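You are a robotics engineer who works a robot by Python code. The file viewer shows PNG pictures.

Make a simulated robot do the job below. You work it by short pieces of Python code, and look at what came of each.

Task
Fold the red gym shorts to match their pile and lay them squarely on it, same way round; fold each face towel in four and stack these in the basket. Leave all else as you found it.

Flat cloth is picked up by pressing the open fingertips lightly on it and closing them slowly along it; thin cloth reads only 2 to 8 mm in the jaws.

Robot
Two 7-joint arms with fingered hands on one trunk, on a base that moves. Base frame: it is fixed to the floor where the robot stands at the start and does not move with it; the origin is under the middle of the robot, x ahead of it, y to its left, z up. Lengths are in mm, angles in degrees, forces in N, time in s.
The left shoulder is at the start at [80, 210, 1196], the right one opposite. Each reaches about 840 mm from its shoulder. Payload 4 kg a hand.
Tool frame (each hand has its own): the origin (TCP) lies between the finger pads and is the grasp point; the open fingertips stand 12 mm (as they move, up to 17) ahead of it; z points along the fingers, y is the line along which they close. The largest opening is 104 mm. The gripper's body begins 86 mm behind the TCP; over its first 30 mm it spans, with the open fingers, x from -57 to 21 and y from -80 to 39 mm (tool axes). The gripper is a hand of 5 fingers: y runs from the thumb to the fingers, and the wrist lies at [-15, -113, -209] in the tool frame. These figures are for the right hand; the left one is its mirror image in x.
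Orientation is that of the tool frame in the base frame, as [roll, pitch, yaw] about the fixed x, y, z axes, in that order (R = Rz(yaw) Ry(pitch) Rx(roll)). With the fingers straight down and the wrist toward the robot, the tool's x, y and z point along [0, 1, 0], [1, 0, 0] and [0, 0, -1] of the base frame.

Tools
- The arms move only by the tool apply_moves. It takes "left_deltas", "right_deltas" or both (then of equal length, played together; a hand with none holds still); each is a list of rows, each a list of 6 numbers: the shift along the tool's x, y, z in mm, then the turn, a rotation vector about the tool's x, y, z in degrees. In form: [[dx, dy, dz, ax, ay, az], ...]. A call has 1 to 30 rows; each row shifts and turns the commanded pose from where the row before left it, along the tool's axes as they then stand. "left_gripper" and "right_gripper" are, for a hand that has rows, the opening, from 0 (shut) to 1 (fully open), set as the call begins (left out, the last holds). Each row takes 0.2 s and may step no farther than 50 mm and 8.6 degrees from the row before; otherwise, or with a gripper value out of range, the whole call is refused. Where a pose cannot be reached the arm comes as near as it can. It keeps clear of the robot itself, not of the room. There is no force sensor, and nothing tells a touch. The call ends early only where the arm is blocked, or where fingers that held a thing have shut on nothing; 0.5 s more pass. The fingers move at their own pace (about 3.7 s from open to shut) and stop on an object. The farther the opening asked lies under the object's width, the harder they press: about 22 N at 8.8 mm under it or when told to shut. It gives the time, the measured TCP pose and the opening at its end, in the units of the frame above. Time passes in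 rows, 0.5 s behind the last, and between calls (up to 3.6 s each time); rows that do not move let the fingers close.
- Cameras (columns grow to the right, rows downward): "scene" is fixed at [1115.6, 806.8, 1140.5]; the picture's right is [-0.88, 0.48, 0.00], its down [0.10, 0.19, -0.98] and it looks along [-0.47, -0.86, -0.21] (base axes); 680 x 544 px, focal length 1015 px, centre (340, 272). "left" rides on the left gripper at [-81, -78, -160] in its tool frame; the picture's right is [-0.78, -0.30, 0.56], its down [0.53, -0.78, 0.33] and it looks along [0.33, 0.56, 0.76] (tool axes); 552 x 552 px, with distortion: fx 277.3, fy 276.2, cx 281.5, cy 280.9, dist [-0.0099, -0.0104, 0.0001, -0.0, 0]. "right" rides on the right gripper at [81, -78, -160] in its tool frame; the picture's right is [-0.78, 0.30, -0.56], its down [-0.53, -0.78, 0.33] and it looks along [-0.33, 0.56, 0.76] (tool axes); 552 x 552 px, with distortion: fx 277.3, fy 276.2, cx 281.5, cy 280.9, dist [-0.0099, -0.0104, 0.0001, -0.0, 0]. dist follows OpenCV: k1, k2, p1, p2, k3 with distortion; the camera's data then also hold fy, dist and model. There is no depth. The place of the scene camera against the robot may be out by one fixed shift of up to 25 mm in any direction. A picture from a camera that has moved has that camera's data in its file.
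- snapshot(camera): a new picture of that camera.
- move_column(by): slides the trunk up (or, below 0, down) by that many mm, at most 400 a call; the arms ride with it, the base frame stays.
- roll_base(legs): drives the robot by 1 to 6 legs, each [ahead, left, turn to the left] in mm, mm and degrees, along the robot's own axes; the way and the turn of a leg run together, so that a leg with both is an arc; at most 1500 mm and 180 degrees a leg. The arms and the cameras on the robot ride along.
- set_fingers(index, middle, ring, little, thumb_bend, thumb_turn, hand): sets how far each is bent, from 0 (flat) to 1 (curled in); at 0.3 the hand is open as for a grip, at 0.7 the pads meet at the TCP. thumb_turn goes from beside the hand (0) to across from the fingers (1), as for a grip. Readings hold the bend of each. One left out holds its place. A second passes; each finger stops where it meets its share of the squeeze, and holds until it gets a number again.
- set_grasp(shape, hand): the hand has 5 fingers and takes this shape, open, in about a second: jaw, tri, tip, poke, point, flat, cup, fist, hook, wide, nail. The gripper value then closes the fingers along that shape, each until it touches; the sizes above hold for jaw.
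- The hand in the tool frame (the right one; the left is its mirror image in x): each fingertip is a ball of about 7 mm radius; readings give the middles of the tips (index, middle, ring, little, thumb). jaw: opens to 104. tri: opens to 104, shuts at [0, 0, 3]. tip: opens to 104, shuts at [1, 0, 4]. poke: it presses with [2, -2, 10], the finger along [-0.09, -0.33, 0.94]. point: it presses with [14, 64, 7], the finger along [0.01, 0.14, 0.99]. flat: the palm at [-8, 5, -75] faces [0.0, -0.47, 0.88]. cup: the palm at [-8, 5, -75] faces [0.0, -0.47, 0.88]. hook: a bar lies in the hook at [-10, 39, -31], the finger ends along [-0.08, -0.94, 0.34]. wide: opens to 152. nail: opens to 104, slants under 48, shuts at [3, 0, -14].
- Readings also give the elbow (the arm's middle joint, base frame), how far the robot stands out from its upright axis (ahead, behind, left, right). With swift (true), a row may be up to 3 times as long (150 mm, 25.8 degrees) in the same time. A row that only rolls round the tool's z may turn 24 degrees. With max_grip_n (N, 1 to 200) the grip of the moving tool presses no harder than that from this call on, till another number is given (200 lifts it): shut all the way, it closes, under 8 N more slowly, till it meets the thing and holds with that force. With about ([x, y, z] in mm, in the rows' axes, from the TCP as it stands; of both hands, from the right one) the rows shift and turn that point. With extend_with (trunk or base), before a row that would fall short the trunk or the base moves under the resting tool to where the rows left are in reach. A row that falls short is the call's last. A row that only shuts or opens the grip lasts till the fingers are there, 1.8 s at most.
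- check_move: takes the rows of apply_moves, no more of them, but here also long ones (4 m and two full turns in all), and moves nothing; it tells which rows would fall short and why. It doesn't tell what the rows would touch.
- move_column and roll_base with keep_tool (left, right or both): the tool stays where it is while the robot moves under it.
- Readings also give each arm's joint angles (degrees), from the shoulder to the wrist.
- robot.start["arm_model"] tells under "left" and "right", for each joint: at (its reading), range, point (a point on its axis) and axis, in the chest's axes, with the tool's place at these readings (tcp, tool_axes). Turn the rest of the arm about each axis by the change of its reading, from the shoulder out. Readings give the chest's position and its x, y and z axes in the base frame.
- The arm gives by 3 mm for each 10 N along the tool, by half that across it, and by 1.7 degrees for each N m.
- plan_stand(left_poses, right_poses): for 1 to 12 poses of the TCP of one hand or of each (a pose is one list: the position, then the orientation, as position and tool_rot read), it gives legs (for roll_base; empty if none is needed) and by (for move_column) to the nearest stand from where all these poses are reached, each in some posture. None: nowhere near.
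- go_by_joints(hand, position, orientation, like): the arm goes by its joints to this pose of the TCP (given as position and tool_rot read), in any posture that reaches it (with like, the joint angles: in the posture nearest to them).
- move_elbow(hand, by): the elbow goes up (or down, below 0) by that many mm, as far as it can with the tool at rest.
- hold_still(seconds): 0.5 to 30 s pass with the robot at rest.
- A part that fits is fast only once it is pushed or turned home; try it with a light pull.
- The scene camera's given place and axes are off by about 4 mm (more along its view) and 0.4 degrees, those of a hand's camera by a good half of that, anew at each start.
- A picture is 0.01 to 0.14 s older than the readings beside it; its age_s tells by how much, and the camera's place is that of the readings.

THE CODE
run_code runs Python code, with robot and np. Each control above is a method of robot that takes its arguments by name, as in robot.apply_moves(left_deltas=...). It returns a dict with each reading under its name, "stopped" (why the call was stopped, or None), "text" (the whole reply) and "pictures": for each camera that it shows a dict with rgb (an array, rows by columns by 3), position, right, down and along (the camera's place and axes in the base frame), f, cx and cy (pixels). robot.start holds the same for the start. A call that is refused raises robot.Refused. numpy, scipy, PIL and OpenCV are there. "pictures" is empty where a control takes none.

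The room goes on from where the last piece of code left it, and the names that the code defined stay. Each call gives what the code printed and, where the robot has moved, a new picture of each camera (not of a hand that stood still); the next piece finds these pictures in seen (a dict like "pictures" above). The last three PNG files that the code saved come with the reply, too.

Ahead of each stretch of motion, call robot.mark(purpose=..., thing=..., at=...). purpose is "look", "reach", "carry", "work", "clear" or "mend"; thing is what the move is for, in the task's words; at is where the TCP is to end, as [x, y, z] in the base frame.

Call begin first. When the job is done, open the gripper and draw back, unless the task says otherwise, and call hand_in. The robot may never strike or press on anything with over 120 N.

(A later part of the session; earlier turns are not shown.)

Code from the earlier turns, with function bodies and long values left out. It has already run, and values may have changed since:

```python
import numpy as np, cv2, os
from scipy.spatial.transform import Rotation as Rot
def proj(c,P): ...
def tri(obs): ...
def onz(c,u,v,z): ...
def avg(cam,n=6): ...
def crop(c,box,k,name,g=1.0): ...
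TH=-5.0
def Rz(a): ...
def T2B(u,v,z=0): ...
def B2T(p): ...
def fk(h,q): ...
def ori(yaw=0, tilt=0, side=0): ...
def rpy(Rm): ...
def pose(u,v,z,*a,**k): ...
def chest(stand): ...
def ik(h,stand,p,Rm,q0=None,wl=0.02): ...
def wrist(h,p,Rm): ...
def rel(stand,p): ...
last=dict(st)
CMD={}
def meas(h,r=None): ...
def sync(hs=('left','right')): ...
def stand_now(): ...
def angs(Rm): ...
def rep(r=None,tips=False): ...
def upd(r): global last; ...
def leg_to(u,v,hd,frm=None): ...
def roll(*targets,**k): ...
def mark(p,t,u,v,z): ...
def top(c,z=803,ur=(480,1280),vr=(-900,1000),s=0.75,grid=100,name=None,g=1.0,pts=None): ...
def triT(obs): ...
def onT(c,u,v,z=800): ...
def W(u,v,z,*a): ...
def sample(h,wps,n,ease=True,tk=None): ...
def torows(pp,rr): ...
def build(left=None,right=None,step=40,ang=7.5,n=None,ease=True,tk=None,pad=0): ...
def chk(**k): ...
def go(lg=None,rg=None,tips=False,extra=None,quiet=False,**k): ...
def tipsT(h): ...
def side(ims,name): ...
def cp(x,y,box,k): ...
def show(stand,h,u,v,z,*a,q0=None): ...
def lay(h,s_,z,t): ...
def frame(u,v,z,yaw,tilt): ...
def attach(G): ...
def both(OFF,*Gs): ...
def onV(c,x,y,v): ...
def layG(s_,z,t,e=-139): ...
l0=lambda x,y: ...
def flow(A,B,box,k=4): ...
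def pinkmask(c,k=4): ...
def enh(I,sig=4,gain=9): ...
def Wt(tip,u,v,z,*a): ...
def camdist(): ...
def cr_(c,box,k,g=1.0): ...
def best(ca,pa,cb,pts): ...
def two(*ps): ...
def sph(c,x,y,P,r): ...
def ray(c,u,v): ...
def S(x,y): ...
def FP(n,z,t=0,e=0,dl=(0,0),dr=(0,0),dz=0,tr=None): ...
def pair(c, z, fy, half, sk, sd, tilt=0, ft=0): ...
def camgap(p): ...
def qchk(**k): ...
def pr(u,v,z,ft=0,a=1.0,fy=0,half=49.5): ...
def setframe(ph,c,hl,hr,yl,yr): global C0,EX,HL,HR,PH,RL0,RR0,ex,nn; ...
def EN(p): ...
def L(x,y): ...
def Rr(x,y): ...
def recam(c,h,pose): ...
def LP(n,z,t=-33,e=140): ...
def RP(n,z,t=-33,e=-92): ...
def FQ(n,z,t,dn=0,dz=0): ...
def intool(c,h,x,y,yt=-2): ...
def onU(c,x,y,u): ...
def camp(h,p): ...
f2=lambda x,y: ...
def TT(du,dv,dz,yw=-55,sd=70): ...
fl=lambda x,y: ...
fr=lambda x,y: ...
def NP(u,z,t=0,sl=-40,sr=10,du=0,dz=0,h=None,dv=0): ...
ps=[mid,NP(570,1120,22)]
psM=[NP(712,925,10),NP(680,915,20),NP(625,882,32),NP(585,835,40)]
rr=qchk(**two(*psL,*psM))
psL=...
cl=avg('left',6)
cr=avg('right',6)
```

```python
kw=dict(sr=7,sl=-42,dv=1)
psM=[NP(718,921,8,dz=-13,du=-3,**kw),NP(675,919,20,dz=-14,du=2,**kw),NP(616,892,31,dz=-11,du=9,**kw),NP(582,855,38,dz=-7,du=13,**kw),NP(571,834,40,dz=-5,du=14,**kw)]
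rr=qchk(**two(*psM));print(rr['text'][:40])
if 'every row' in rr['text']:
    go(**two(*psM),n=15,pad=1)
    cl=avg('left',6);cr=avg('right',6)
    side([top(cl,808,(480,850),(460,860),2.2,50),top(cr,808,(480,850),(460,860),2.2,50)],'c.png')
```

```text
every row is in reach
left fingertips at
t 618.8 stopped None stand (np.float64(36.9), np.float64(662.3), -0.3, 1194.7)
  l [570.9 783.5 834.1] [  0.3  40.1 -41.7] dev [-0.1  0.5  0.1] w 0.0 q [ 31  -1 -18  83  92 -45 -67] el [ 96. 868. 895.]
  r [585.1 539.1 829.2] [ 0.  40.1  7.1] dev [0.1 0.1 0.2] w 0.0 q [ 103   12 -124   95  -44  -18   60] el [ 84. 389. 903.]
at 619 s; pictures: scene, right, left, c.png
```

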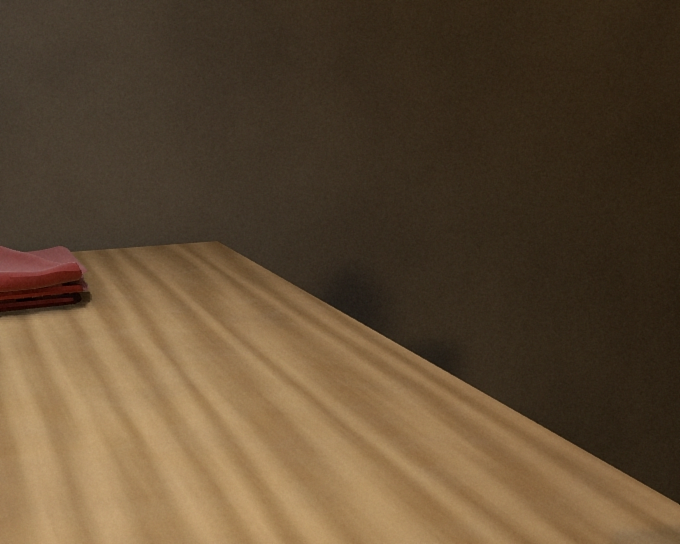

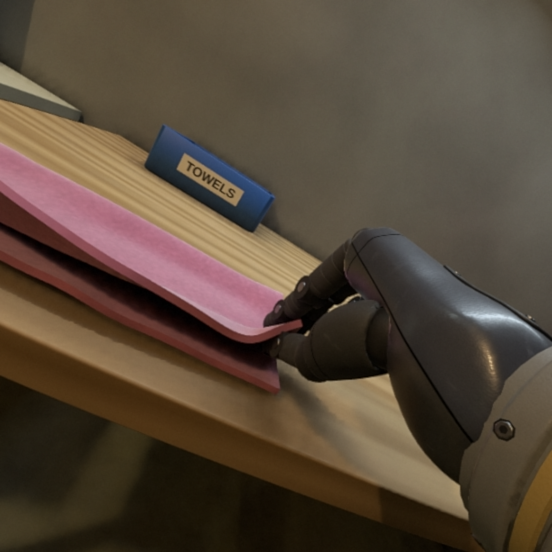

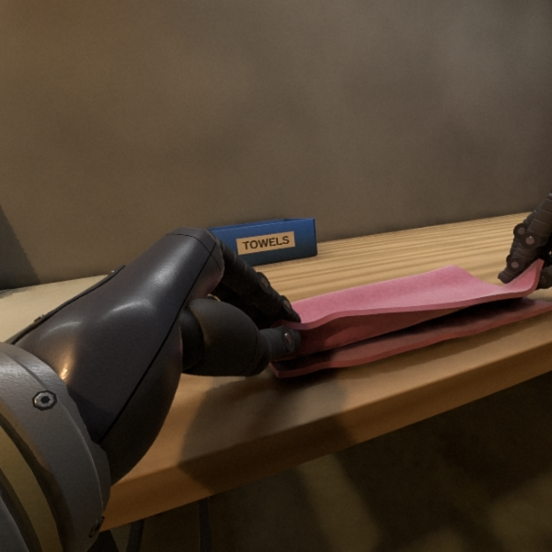

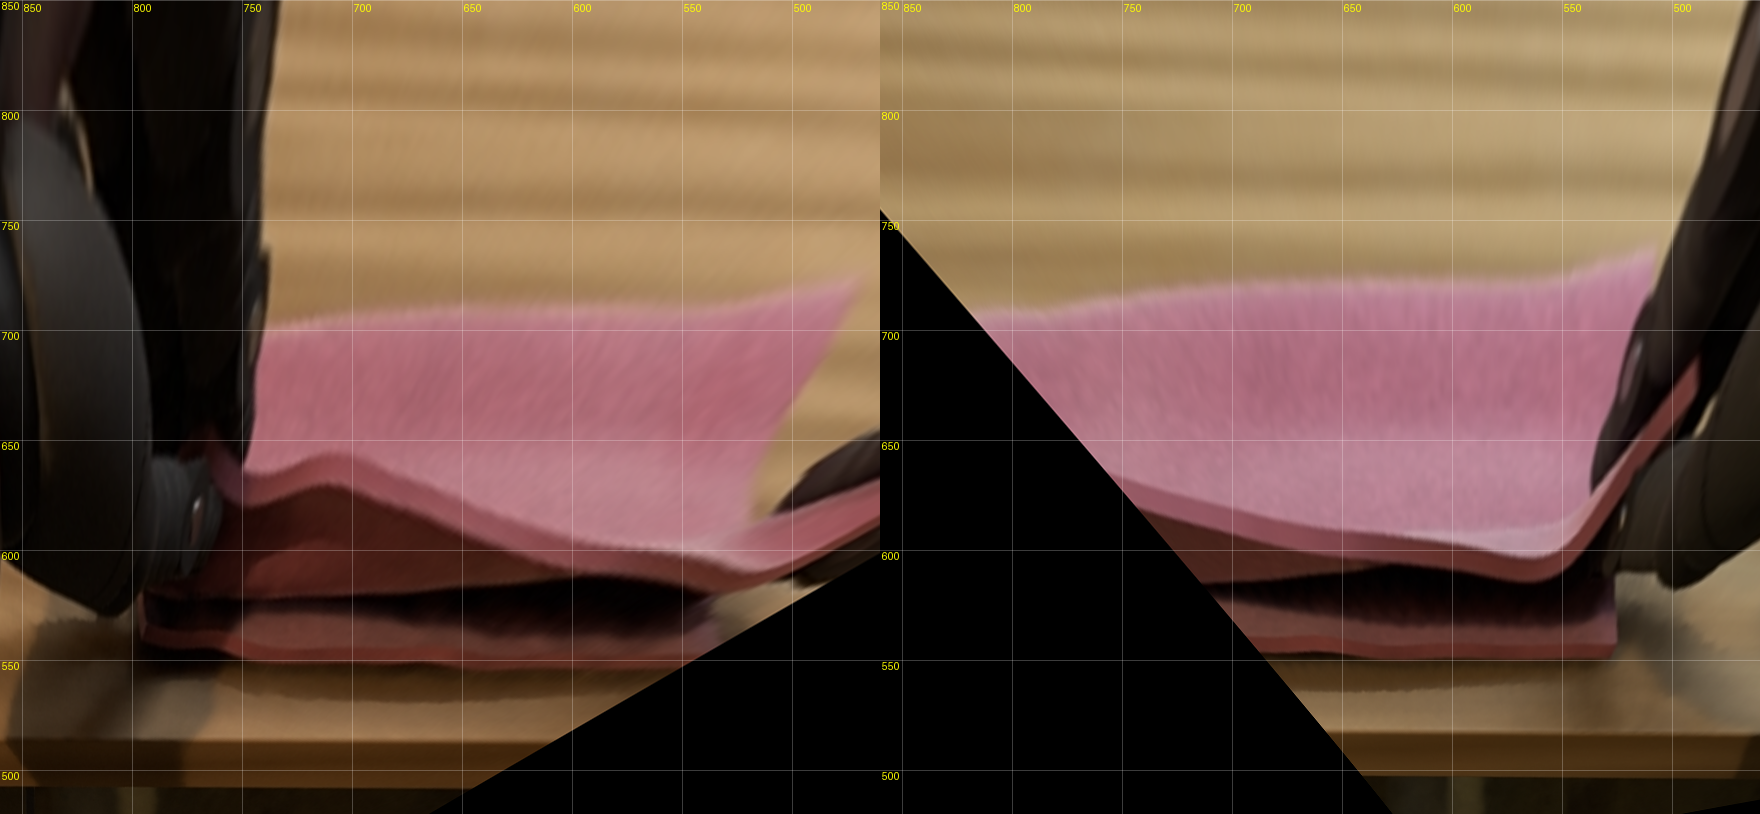

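```python
print('fold right',triT([(cl,456,266),(cr,283,295)]),'right tip',triT([(cl,541,261),(cr,301,325)]),'lower corners',onT(cr,278,390,803),onT(cl,277,376,803))
mark('clear','pink face towel',530,790,900)
go(**two(NP(572,841,40,dz=-5,du=14,**kw)),lg=0.25,rg=0.25,n=3,pad=1,ease=False,quiet=True)
go(**two(NP(552,843,40,dz=-4,du=10,h=123,**kw),NP(532,858,38,dz=-3,du=4,h=124,**kw),NP(530,915,22,sl=-30,sr=7,h=120)),n=9,pad=1)
cl=avg('left',6);cr=avg('right',6)
side([top(cl,810,(480,850),(460,860),2.2,50),top(cr,810,(480,850),(460,860),2.2,50)],'c.png')
```

```text
fold right (array([666.9, 526.4, 825.8]), [2.5, 2.5]) right tip (array([569.5, 533.9, 846.4]), [1.4, 1.4]) lower corners [562.7 522.8 803. ] [568.8 794.2 803. ]
t 622.9 stopped None stand (np.float64(36.9), np.float64(662.3), -0.3, 1193.9)
  l [530.2 779.7 915.4] [ -0.2  22.1 -29.9] dev [ 0.2 -0.3  0.4] w 27.0 q [ 27  -1 -21 115  35 -58  -5] el [ 94. 870. 894.]
  r [529.7 539.9 915.7] [ 0.1 22.1  7.1] dev [-0.3 -0.1  0.7] w 27.6 q [ 66  36 -99 120  -2 -64  53] el [171. 281. 954.]
at 623 s; pictures: scene, right, left, c.png
```

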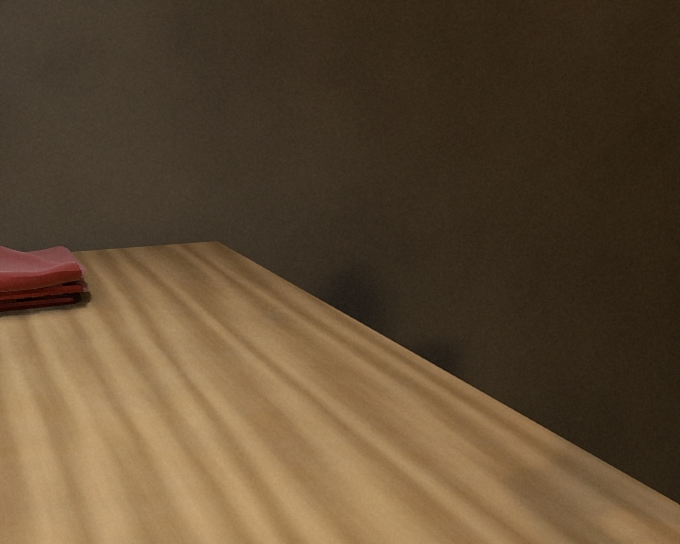

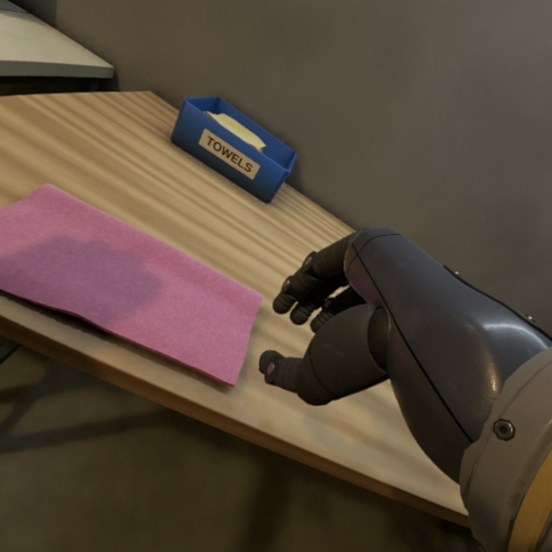

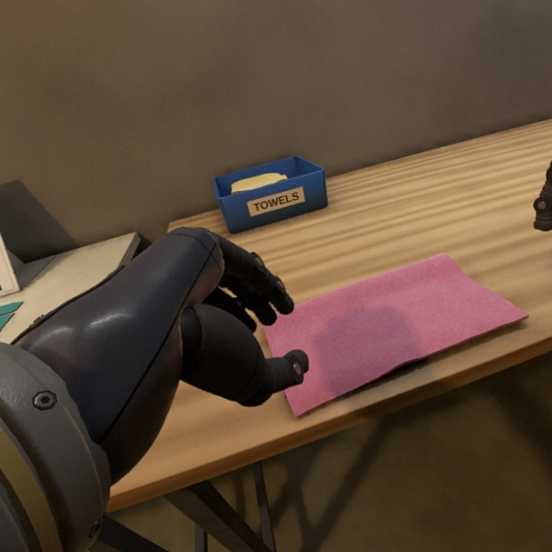

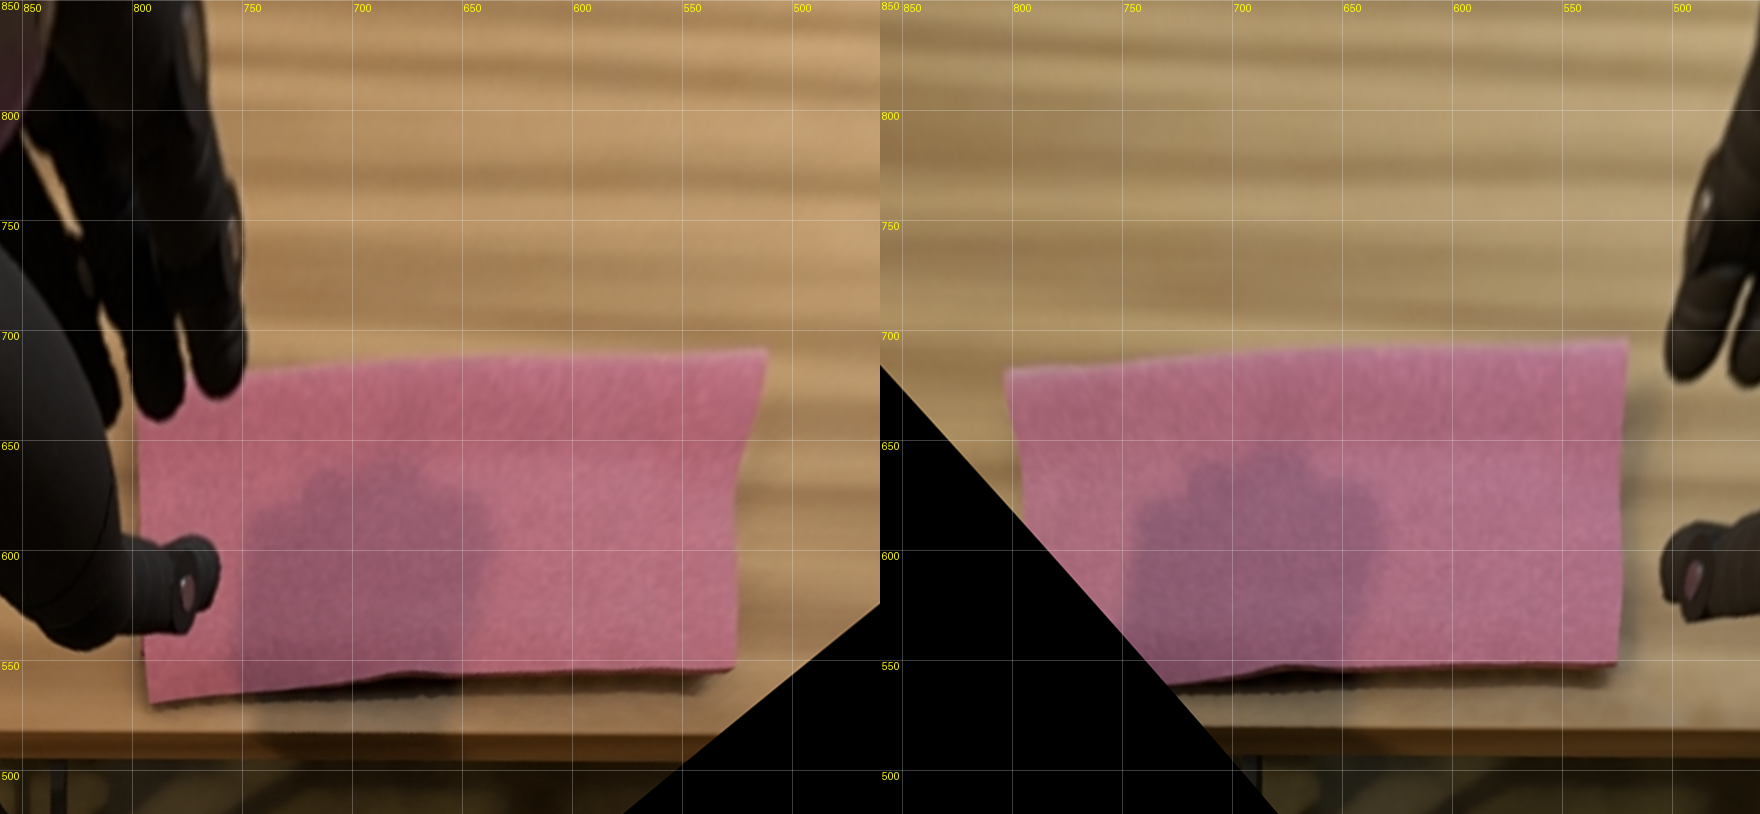

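```python
cl=avg('left',12);cr=avg('right',12)
print('fold right',triT([(cl,446,253),(cr,263,297)]),'near right',triT([(cl,528,316),(cr,234,385)]))
print('fold left',[onT(cr,47,184,z).round() for z in (812,818,824,830)],'near left',onT(cl,296,416,808))
side([cr_(cl,(250,290,400,440),6,0.6),cr_(cr,(130,270,280,420),6,0.6)],'c.png')
```

```text
fold right (array([673.1, 524.2, 823.2]), [1.0, 1.0]) near right (array([548.3, 525.3, 808.2]), [1.7, 1.7])
fold left [array([677., 800., 812.]), array([669., 795., 818.]), array([662., 790., 824.]), array([655., 784., 830.])] near left [531.9 791.1 808. ]
at 623 s; pictures: c.png
```

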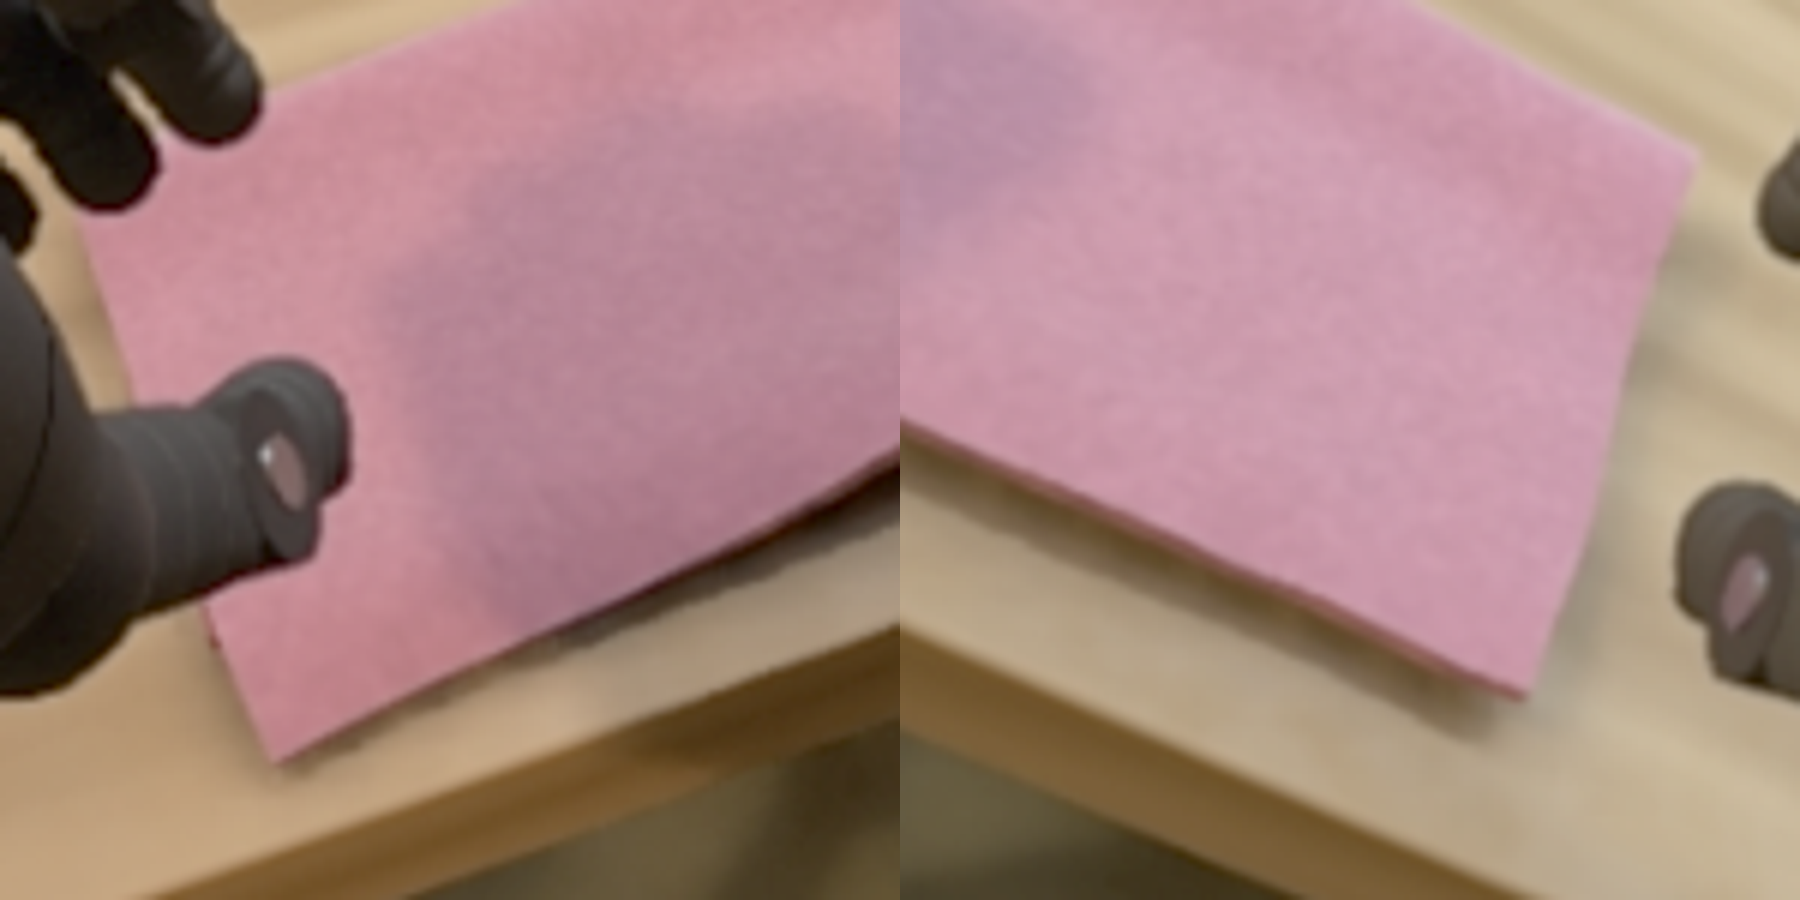

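```python
TH_=tuple(last['left_fingertips'][4]);print(TH_)
def LT(u,v,z,yw=-12,t=22,s=-6): return Wt(TH_,u,v,z,yw,t,s)
pa=[LT(625,772,868,-8,22,-14),LT(651,772,836),LT(653,772,820.5)]
pb=[LT(670,772,820),LT(672,772,850)]
rr=qchk(left=pa+pb);print(rr['text'][:40])
if 'every row' in rr['text']:
    mark('work','pink face towel',690,772,828)
    go(left=pa,n=8,pad=0,quiet=True)
    go(left=pb[:1],n=4,pad=1)
    cl=avg('left',6);cr=avg('right',6)
    side([top(cl,810,(480,850),(460,860),2.2,50),top(cr,810,(480,850),(460,860),2.2,50)],'c.png')
```

```text
(-0.2, -21.1, 3.2)
every row is in reach
left fingertips at
t 625.8 stopped None stand (np.float64(36.9), np.float64(662.3), -0.3, 1194.3)
  l [688.3 769.  831.6] [-12.1  22.1  -5.8] dev [0.2 0.3 0.8] w 27.0 q [ 16  27 -30  75  18 -39   0] el [230. 916. 918.]
  r [530.  539.7 915.3] [ 0.1 22.   7. ] dev [ 0.  -0.3  0.3] w 27.6 q [  67   36 -100  120   -3  -64   53] el [170. 281. 954.]
at 626 s; pictures: scene, left, c.png
```

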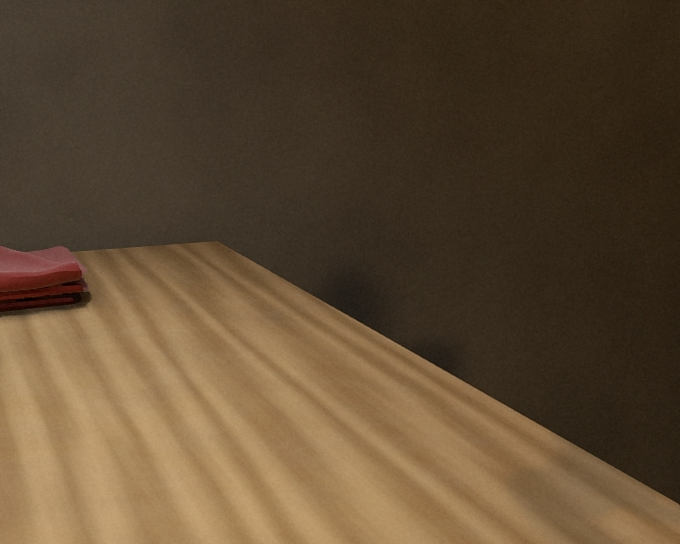

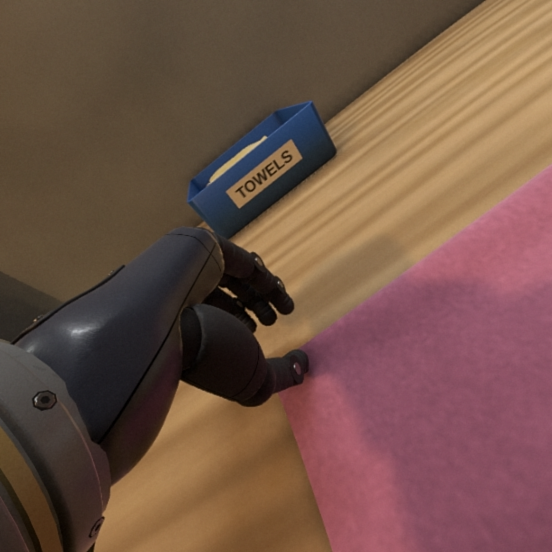

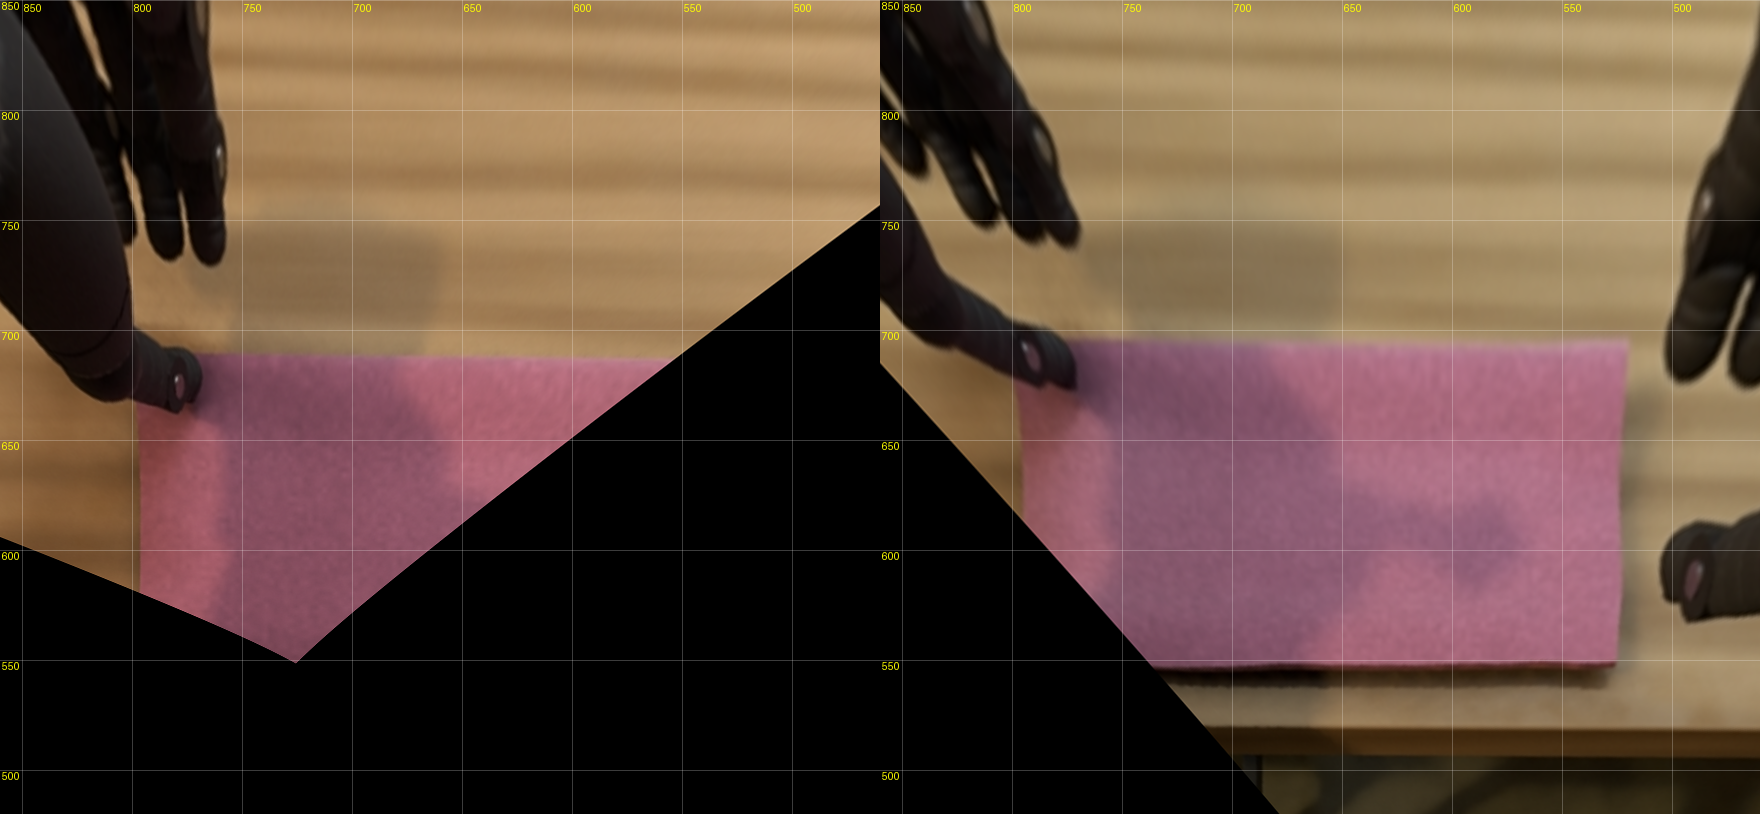

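```python
def F2(uc,v,z,t=0,half=46,fy=0,sl=-3,sr=-6,tl=2):
    # facing pair, left far, right near; t>0: fingertips lean toward +v
    Q=Rot.from_rotvec(np.radians(t)*(Rz(TH+fy)@np.array([1.,0,0]))).as_matrix()
    d=np.array([np.cos(np.radians(fy)),np.sin(np.radians(fy))])*half
    return (T2B(uc+d[0],v+d[1],z),Q@ori(fy-90,tl,sl)),(T2B(uc-d[0],v-d[1],z),Q@ori(fy+90,tl,sr))
p0=F2(613,661,848);p1=F2(613,661,815.4)
k_=dict(left=[W(688,765,862,-18,19,-6),W(675,712,885,-55,8,-4),p0[0]],right=[W(533,552,912,12,19,5),W(548,608,892,55,8,-2),p0[1]])
a=sample('left',k_['left'],12);b=sample('right',k_['right'],12)
print([ (int(np.linalg.norm(a[0][i]-b[0][i])),int(camgap(((a[0][i],a[1][i]),(b[0][i],b[1][i]))))) for i in range(13)])
rr=qchk(left=k_['left']+[p1[0],F2(613,661,1040)[0]],right=k_['right']+[p1[1],F2(613,661,1040)[1]]);print(rr['text'][:300])
print((Rz(TH).T@F2(613,661,900,20)[0][1][:,2]).round(2))
S2=(490,600,5,1194)
def showp(S,h,p):
    q,e,pts=ik(h,S,p[0],p[1],q0=np.array([20,55,-55,70,60,-70,-40.]));print(h[0],B2T(p[0]).round(),'err %.1f'%e,q.round().astype(int))
for v_,z_,t_ in [(850,1005,0),(760,975,8),(665,893,15)]:
    p=F2(1112,v_,z_,t_);showp(S2,'left',p[0]);showp(S2,'right',p[1])
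```

```text
[(290, 217), (279, 217), (267, 222), (252, 227), (231, 230), (207, 231), (182, 231), (159, 228), (138, 226), (120, 222), (106, 216), (97, 210), (91, 204)]
every row is in reach
left fingertips at the last pose, as now bent (base frame): [[706.0, 582.0, 1037.0], [723.0, 580.0, 1037.0], [741.0, 579.0, 1040.0], [756.0, 575.0, 1051.0], [716.0, 622.0, 1037.0]]
right fingertips at the last pose, as now bent (base frame): [[618.0, 630.0, 1036.0], [635.0, 629
[-0.05  0.31 -0.95]
l [1158.  850. 1005.] err 42.8 [  9  91 -38   2  76 -98 -98]
r [1066.  850. 1005.] err 0.0 [-21  83 -46  24  72 -69 -51]
l [1158.  760.  975.] err 28.8 [ -1  89 -42   2  73 -91 -90]
r [1066.  760.  975.] err 0.0 [ -1  67 -46  52  75 -70 -51]
l [1158.  665.  893.] err 36.0 [-12  83 -45   2  69 -79 -83]
r [1066.  665.  893.] err 0.0 [ 15  51 -45  59  80 -69 -68]
at 626 s; pictures: scene
```

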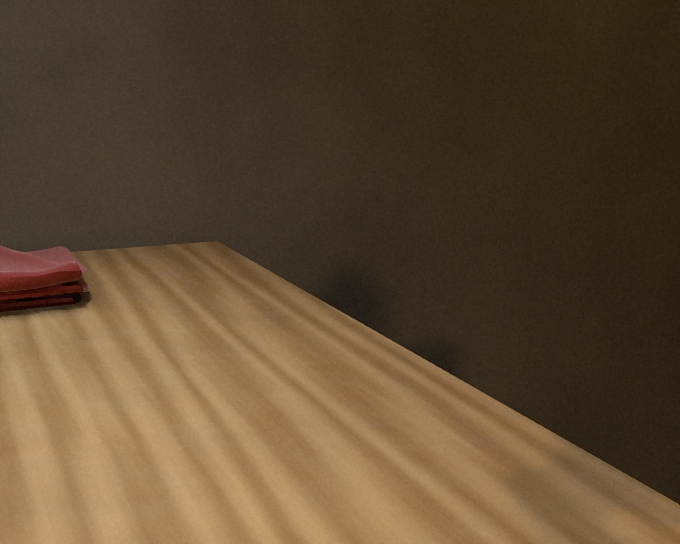

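```python
def F2(uc,v,z,t=0,half=46,fy=0,sl=9,sr=-13,tl=2,ky=0):
    Q=Rot.from_rotvec(np.radians(t)*(Rz(TH+fy)@np.array([1.,0,0]))).as_matrix()
    d=np.array([np.cos(np.radians(fy)),np.sin(np.radians(fy))])*half
    return (T2B(uc+d[0],v+d[1],z),Q@ori(fy-90+ky,tl,sl)),(T2B(uc-d[0],v-d[1],z),Q@ori(fy+90,tl,sr))
for S2 in [(490,595,0,1194),(490,590,5,1194),(490,595,2,1194)]:
  for sl,sr,ky in [(12,-15,8),(16,-20,10)]:
    print(S2,sl,sr,ky)
    for v_,z_,t_ in [(845,1005,0),(760,975,8),(660,893,15)]:
        p=F2(1114,v_,z_,t_,sl=sl,sr=sr,ky=ky);showp(S2,'left',p[0]);showp(S2,'right',p[1])
```

```text
(490, 595, 0, 1194) 12 -15 8
l [1160.  845. 1005.] err 0.0 [ 25  80 -40  30  78 -90 -87]
r [1068.  845. 1005.] err 0.0 [-26  82 -49  28  68 -63 -50]
l [1160.  760.  975.] err 0.0 [ 19  75 -47  41  72 -83 -75]
r [1068.  760.  975.] err 0.0 [ -6  67 -49  55  71 -62 -51]
l [1160.  660.  893.] err 0.0 [  5  71 -53  36  65 -71 -67]
r [1068.  660.  893.] err 0.0 [ 11  50 -48  62  77 -61 -70]
(490, 595, 0, 1194) 16 -20 10
l [1160.  845. 1005.] err 0.0 [ 29  76 -40  40  78 -86 -84]
r [1068.  845. 1005.] err 0.0 [-23  79 -52  36  64 -60 -47]
l [1160.  760.  975.] err 0.0 [ 22  73 -48  49  70 -80 -71]
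r [1068.  760.  975.] err 0.0 [ -4  65 -52  60  66 -59 -49]
l [1160.  660.  893.] err 0.0 [  8  68 -56  44  62 -68 -63]
r [1068.  660.  893.] err 0.0 [ 13  48 -50  67  74 -56 -70]
(490, 590, 5, 1194) 12 -15 8
l [1160.  845. 1005.] err 0.0 [ 16  84 -39  18  78 -88 -93]
r [1068.  845. 1005.] err 0.0 [-18  79 -51  37  66 -64 -45]
l [1160.  760.  975.] err 0.0 [ 10  79 -46  31  73 -82 -79]
r [1068.  760.  975.] err 0.0 [  1  65 -50  61  68 -63 -47]
l [1160.  660.  893.] err 0.0 [ -4  75 -52  25  67 -70 -73]
r [1068.  660.  893.] err 0.0 [ 18  47 -49  68  75 -61 -67]
(490, 590, 5, 1194) 16 -20 10
l [1160.  845. 1005.] err 0.0 [ 20  79 -40  31  78 -85 -88]
r [1068.  845. 1005.] err 0.0 [-16  77 -53  44  62 -62 -42]
l [1160.  760.  975.] err 0.0 [ 14  75 -48  41  71 -78 -75]
r [1068.  760.  975.] err 0.0 [  3  63 -52  66  64 -60 -45]
l [1160.  660.  893.] err 0.0 [  0  71 -54  35  64 -67 -67]
r [1068.  660.  893.] err 0.0 [ 20  45 -51  73  71 -57 -67]
(490, 595, 2, 1194) 12 -15 8
l [1160.  845. 1005.] err 0.0 [ 22  81 -39  26  78 -89 -89]
r [1068.  845. 1005.] err 0.0 [-22  81 -50  33  67 -64 -48]
l [1160.  760.  975.] err 0.0 [ 15  77 -46  37  73 -82 -76]
r [1068.  760.  975.] err 0.0 [ -3  66 -50  57  70 -63 -50]
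l [1160.  660.  893.] err 0.0 [  1  72 -53  32  66 -71 -69]
r [1068.  660.  893.] err 0.0 [ 14  49 -48  65  76 -61 -69]
(490, 595, 2, 1194) 16 -20 10
l [1160.  845. 1005.] err 0.0 [ 25  77 -40  37  78 -85 -85]
r [1068.  845. 1005.] err 0.0 [-20  78 -52  40  63 -61 -44]
l [1160.  760.  975.] err 0.0 [ 18  74 -48  46  71 -79 -73]
r [1068.  760.  975.] err 0.0 [ -1  64 -52  63  65 -59 -47]
l [1160.  660.  893.] err 0.0 [  5  70 -55  40  63 -68 -64]
r [1068.  660.  893.] err 0.0 [ 16  46 -51  70  73 -57 -69]
at 626 s; pictures: none, as the robot has not moved
```

```python
gk=dict(sl=10,sr=-13,ky=4)
p0=F2(613,661,848,**gk);p1=F2(613,661,815.4,**gk)
k_=dict(left=[W(688,765,862,-18,19,-4),W(675,712,885,-52,8,3),p0[0]],right=[W(533,552,912,12,19,4),W(548,608,892,55,8,-5),p0[1]])
rr=qchk(left=k_['left']+[p1[0],F2(613,661,1040,**gk)[0]],right=k_['right']+[p1[1],F2(613,661,1040,**gk)[1]]);print(rr['text'][:30])
if 'every row' in rr['text']:
    mark('reach','pink face towel',659,661,815)
    go(**k_,lg=0.55,rg=0.55,n=16,pad=1)
    cl=avg('left',6);cr=avg('right',6)
    pts=[t_[:2] for t_ in tipsT('left')+tipsT('right')]
    side([top(cl,810,(480,750),(460,860),2.2,50,pts=pts),top(cr,810,(480,750),(460,860),2.2,50,pts=pts)],'c.png')
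```

```text
every row is in reach
left fin
t 629.4 stopped None stand (np.float64(36.9), np.float64(662.3), -0.3, 1194.7)
  l [660.  660.4 848.6] [-85.9   1.8  10. ] dev [ 1.  -0.6  0.6] w 55.8 q [  4  56 -38  46  63 -70 -71] el [ 356.  902. 1013.]
  r [567.  660.9 847.7] [ 90.2   1.8 -12.9] dev [ 0.  -0.1 -0.3] w 56.1 q [ 28  70 -95  76  94 -45 -55] el [ 356.  300. 1095.]
at 629 s; pictures: scene, right, left, c.png
```

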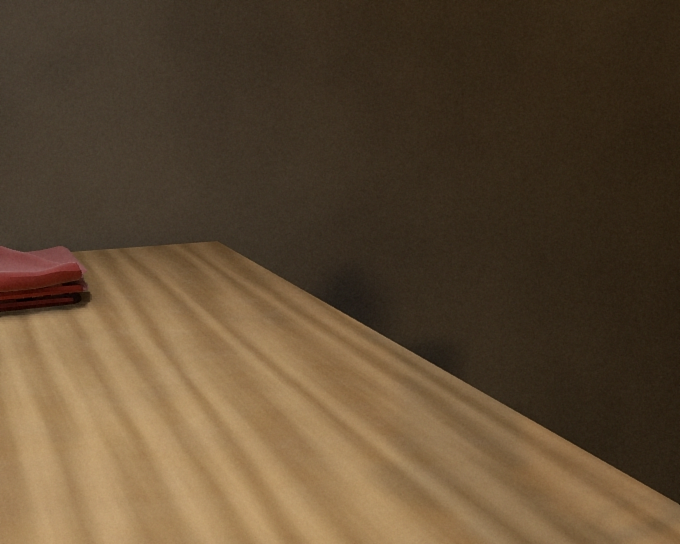

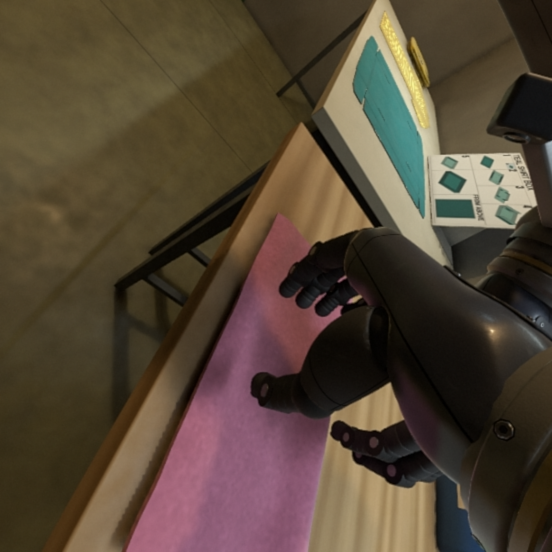

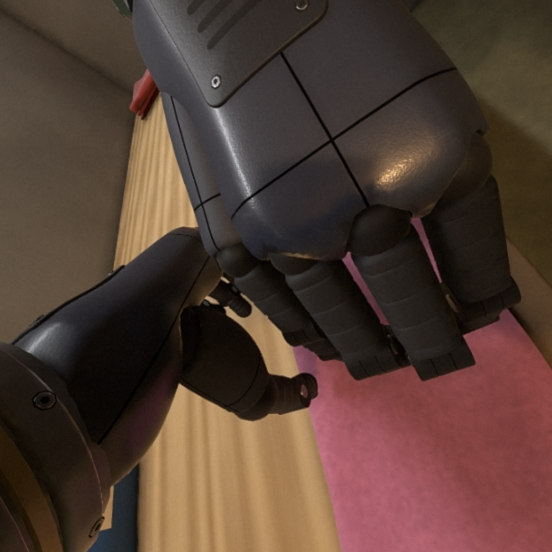

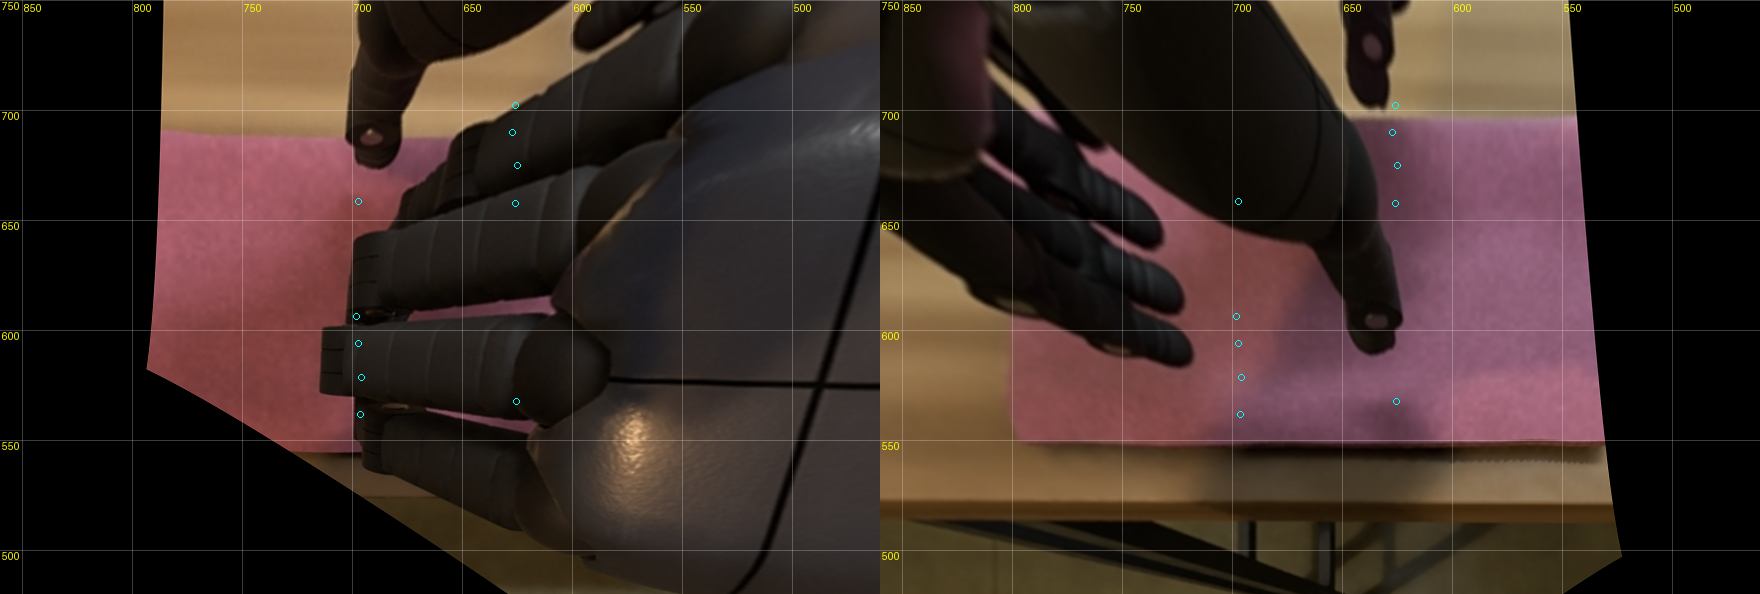

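```python
go(**two(F2(612.5,661.3,828,**gk),F2(612.5,661.3,815.6,**gk)),n=6,pad=1,quiet=True)
go(**two(F2(612.5,661.3,815.3,**gk)),lg=0,rg=0,n=2,pad=9,tips=True)
cl=avg('left',5);cr=avg('right',5)
side([top(cl,810,(480,750),(460,860),2.2,50),top(cr,810,(480,750),(460,860),2.2,50)],'c.png')
```

```text
t 636.2 stopped None stand (np.float64(36.9), np.float64(662.3), -0.3, 1194.0)
  l [659.  660.2 819.5] [-85.9   1.9  10. ] dev [ 0.5 -1.1  4.2] w 0.0 q [  4  55 -40  43  64 -66 -74] el [ 352.  901. 1008.]
    tips [[-5.4, 2.5, 3.8], [11.6, 3.0, 4.3], [28.0, 0.1, -0.3], [42.1, 2.2, -11.1], [-0.8, -15.1, 2.9]] [0.7, 0.71, 0.72, 0.72, 0.65, 1.0]
  r [568.9 661.7 818.9] [ 90.    2.1 -13.4] dev [2.4 0.4 3.6] w 0.0 q [ 28  67 -96  73  94 -42 -58] el [ 353.  307. 1079.]
    tips [[5.3, 1.8, 4.6], [-7.8, 3.1, 5.2], [-28.2, 1.2, 1.2], [-43.4, 1.8, -11.8], [1.0, -15.9, 3.4]] [0.7, 0.7, 0.71, 0.72, 0.65, 1.0]
at 636 s; pictures: scene, right, left, c.png
```

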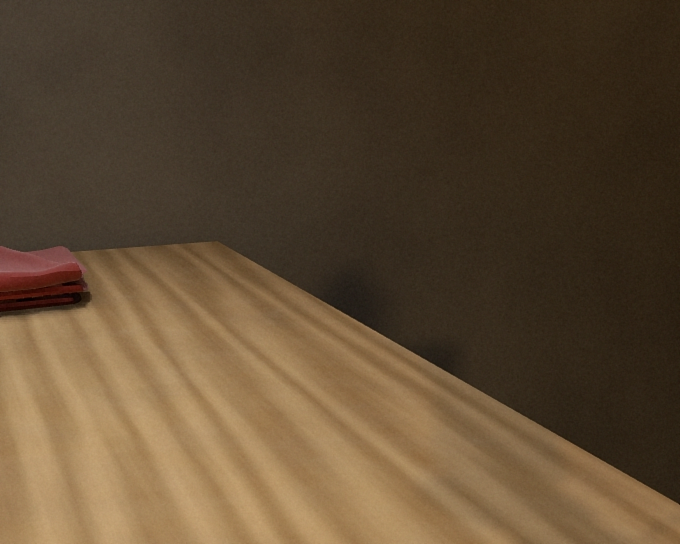

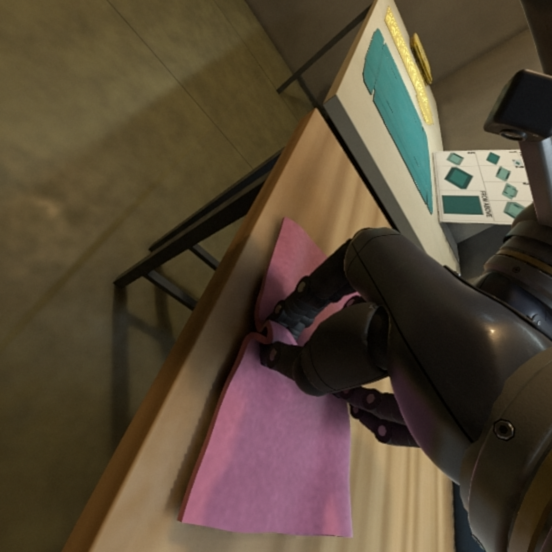

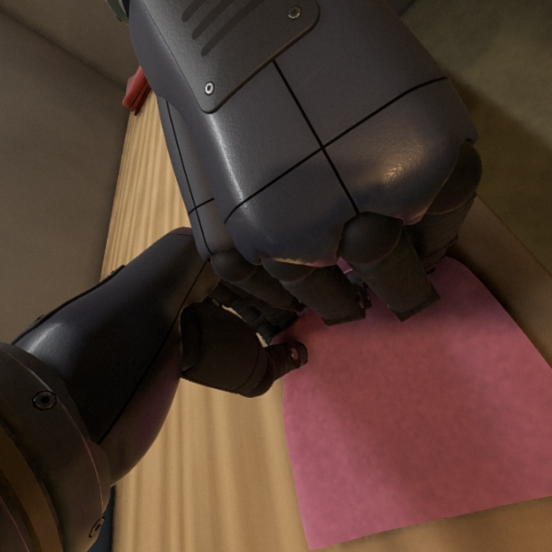

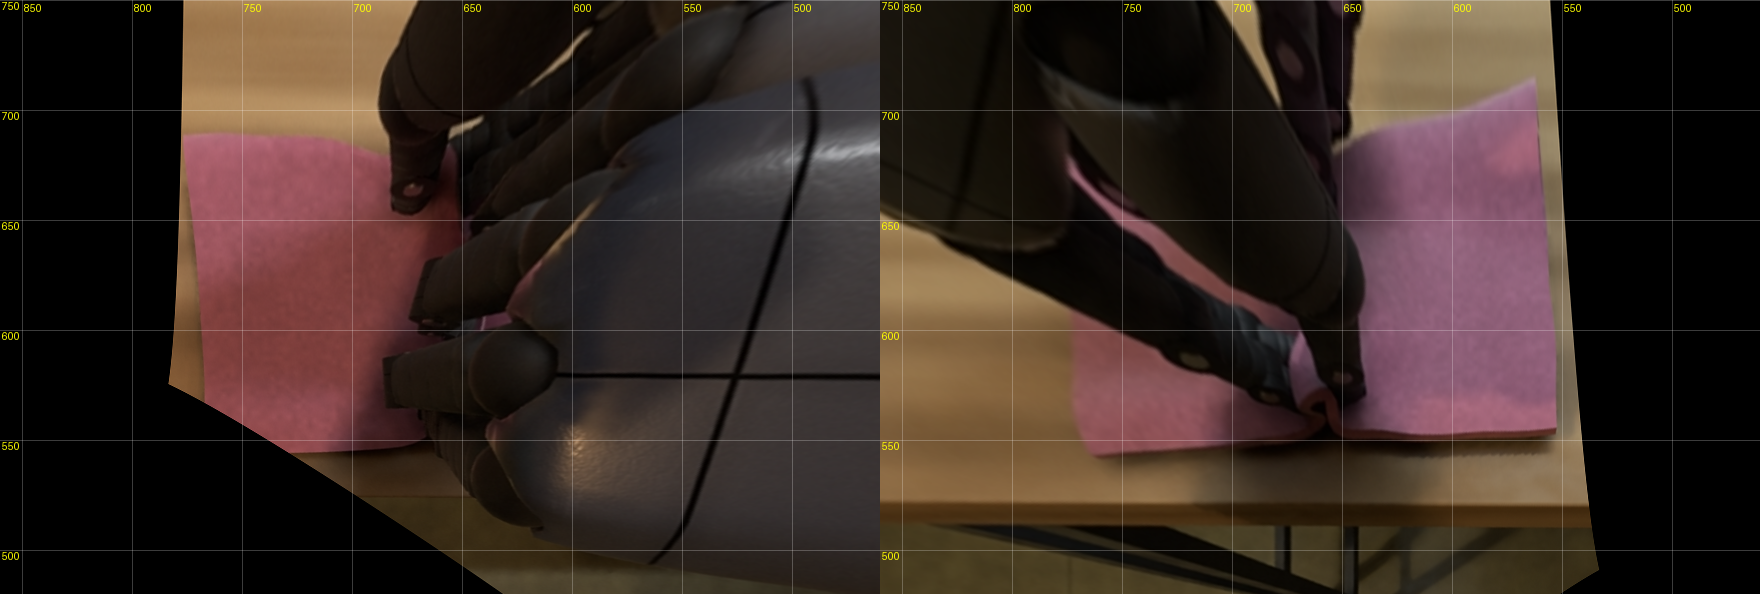

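```python
mark('work','pink face towel',665,661,1040)
ak=dict(sl=12,sr=-15,ky=7,tl=0)
go(**two(F2(612.5,661.3,880,half=45.3,**gk),F2(614,662,975,half=45.3,sl=11,sr=-14,ky=5,tl=1)),n=9,pad=1,tips=True)
cl=avg('left',5);cr=avg('right',5)
side([cr_(cl,(200,200,552,552),2,0.65),cr_(cr,(100,200,452,552),2,0.65)],'c.png')
```

```text
t 638.4 stopped None stand (np.float64(36.9), np.float64(662.3), -0.3, 1194.8)
  l [659.1 662.1 975.7] [-84.9   1.2  10.9] dev [-0.2  0.1  0.7] w 0.0 q [  6  66 -37  56  63 -82 -58] el [ 383.  912. 1057.]
    tips [[-5.7, 4.0, 2.9], [11.6, 3.0, 4.3], [28.0, 0.1, -0.3], [42.1, 2.2, -11.1], [-0.8, -15.1, 2.9]] [0.7, 0.71, 0.72, 0.72, 0.65, 1.0]
  r [569.1 661.9 975.7] [ 90.1   1.  -14.1] dev [ 0.4 -0.1  0.7] w 0.0 q [ 29  85 -87  83  99 -54 -45] el [ 369.  291. 1168.]
    tips [[5.3, 1.8, 4.6], [-7.8, 3.1, 5.2], [-26.6, -0.3, 1.4], [-43.4, 1.8, -11.8], [1.0, -15.9, 3.4]] [0.7, 0.7, 0.71, 0.72, 0.65, 1.0]
at 639 s; pictures: scene, right, left, c.png
```

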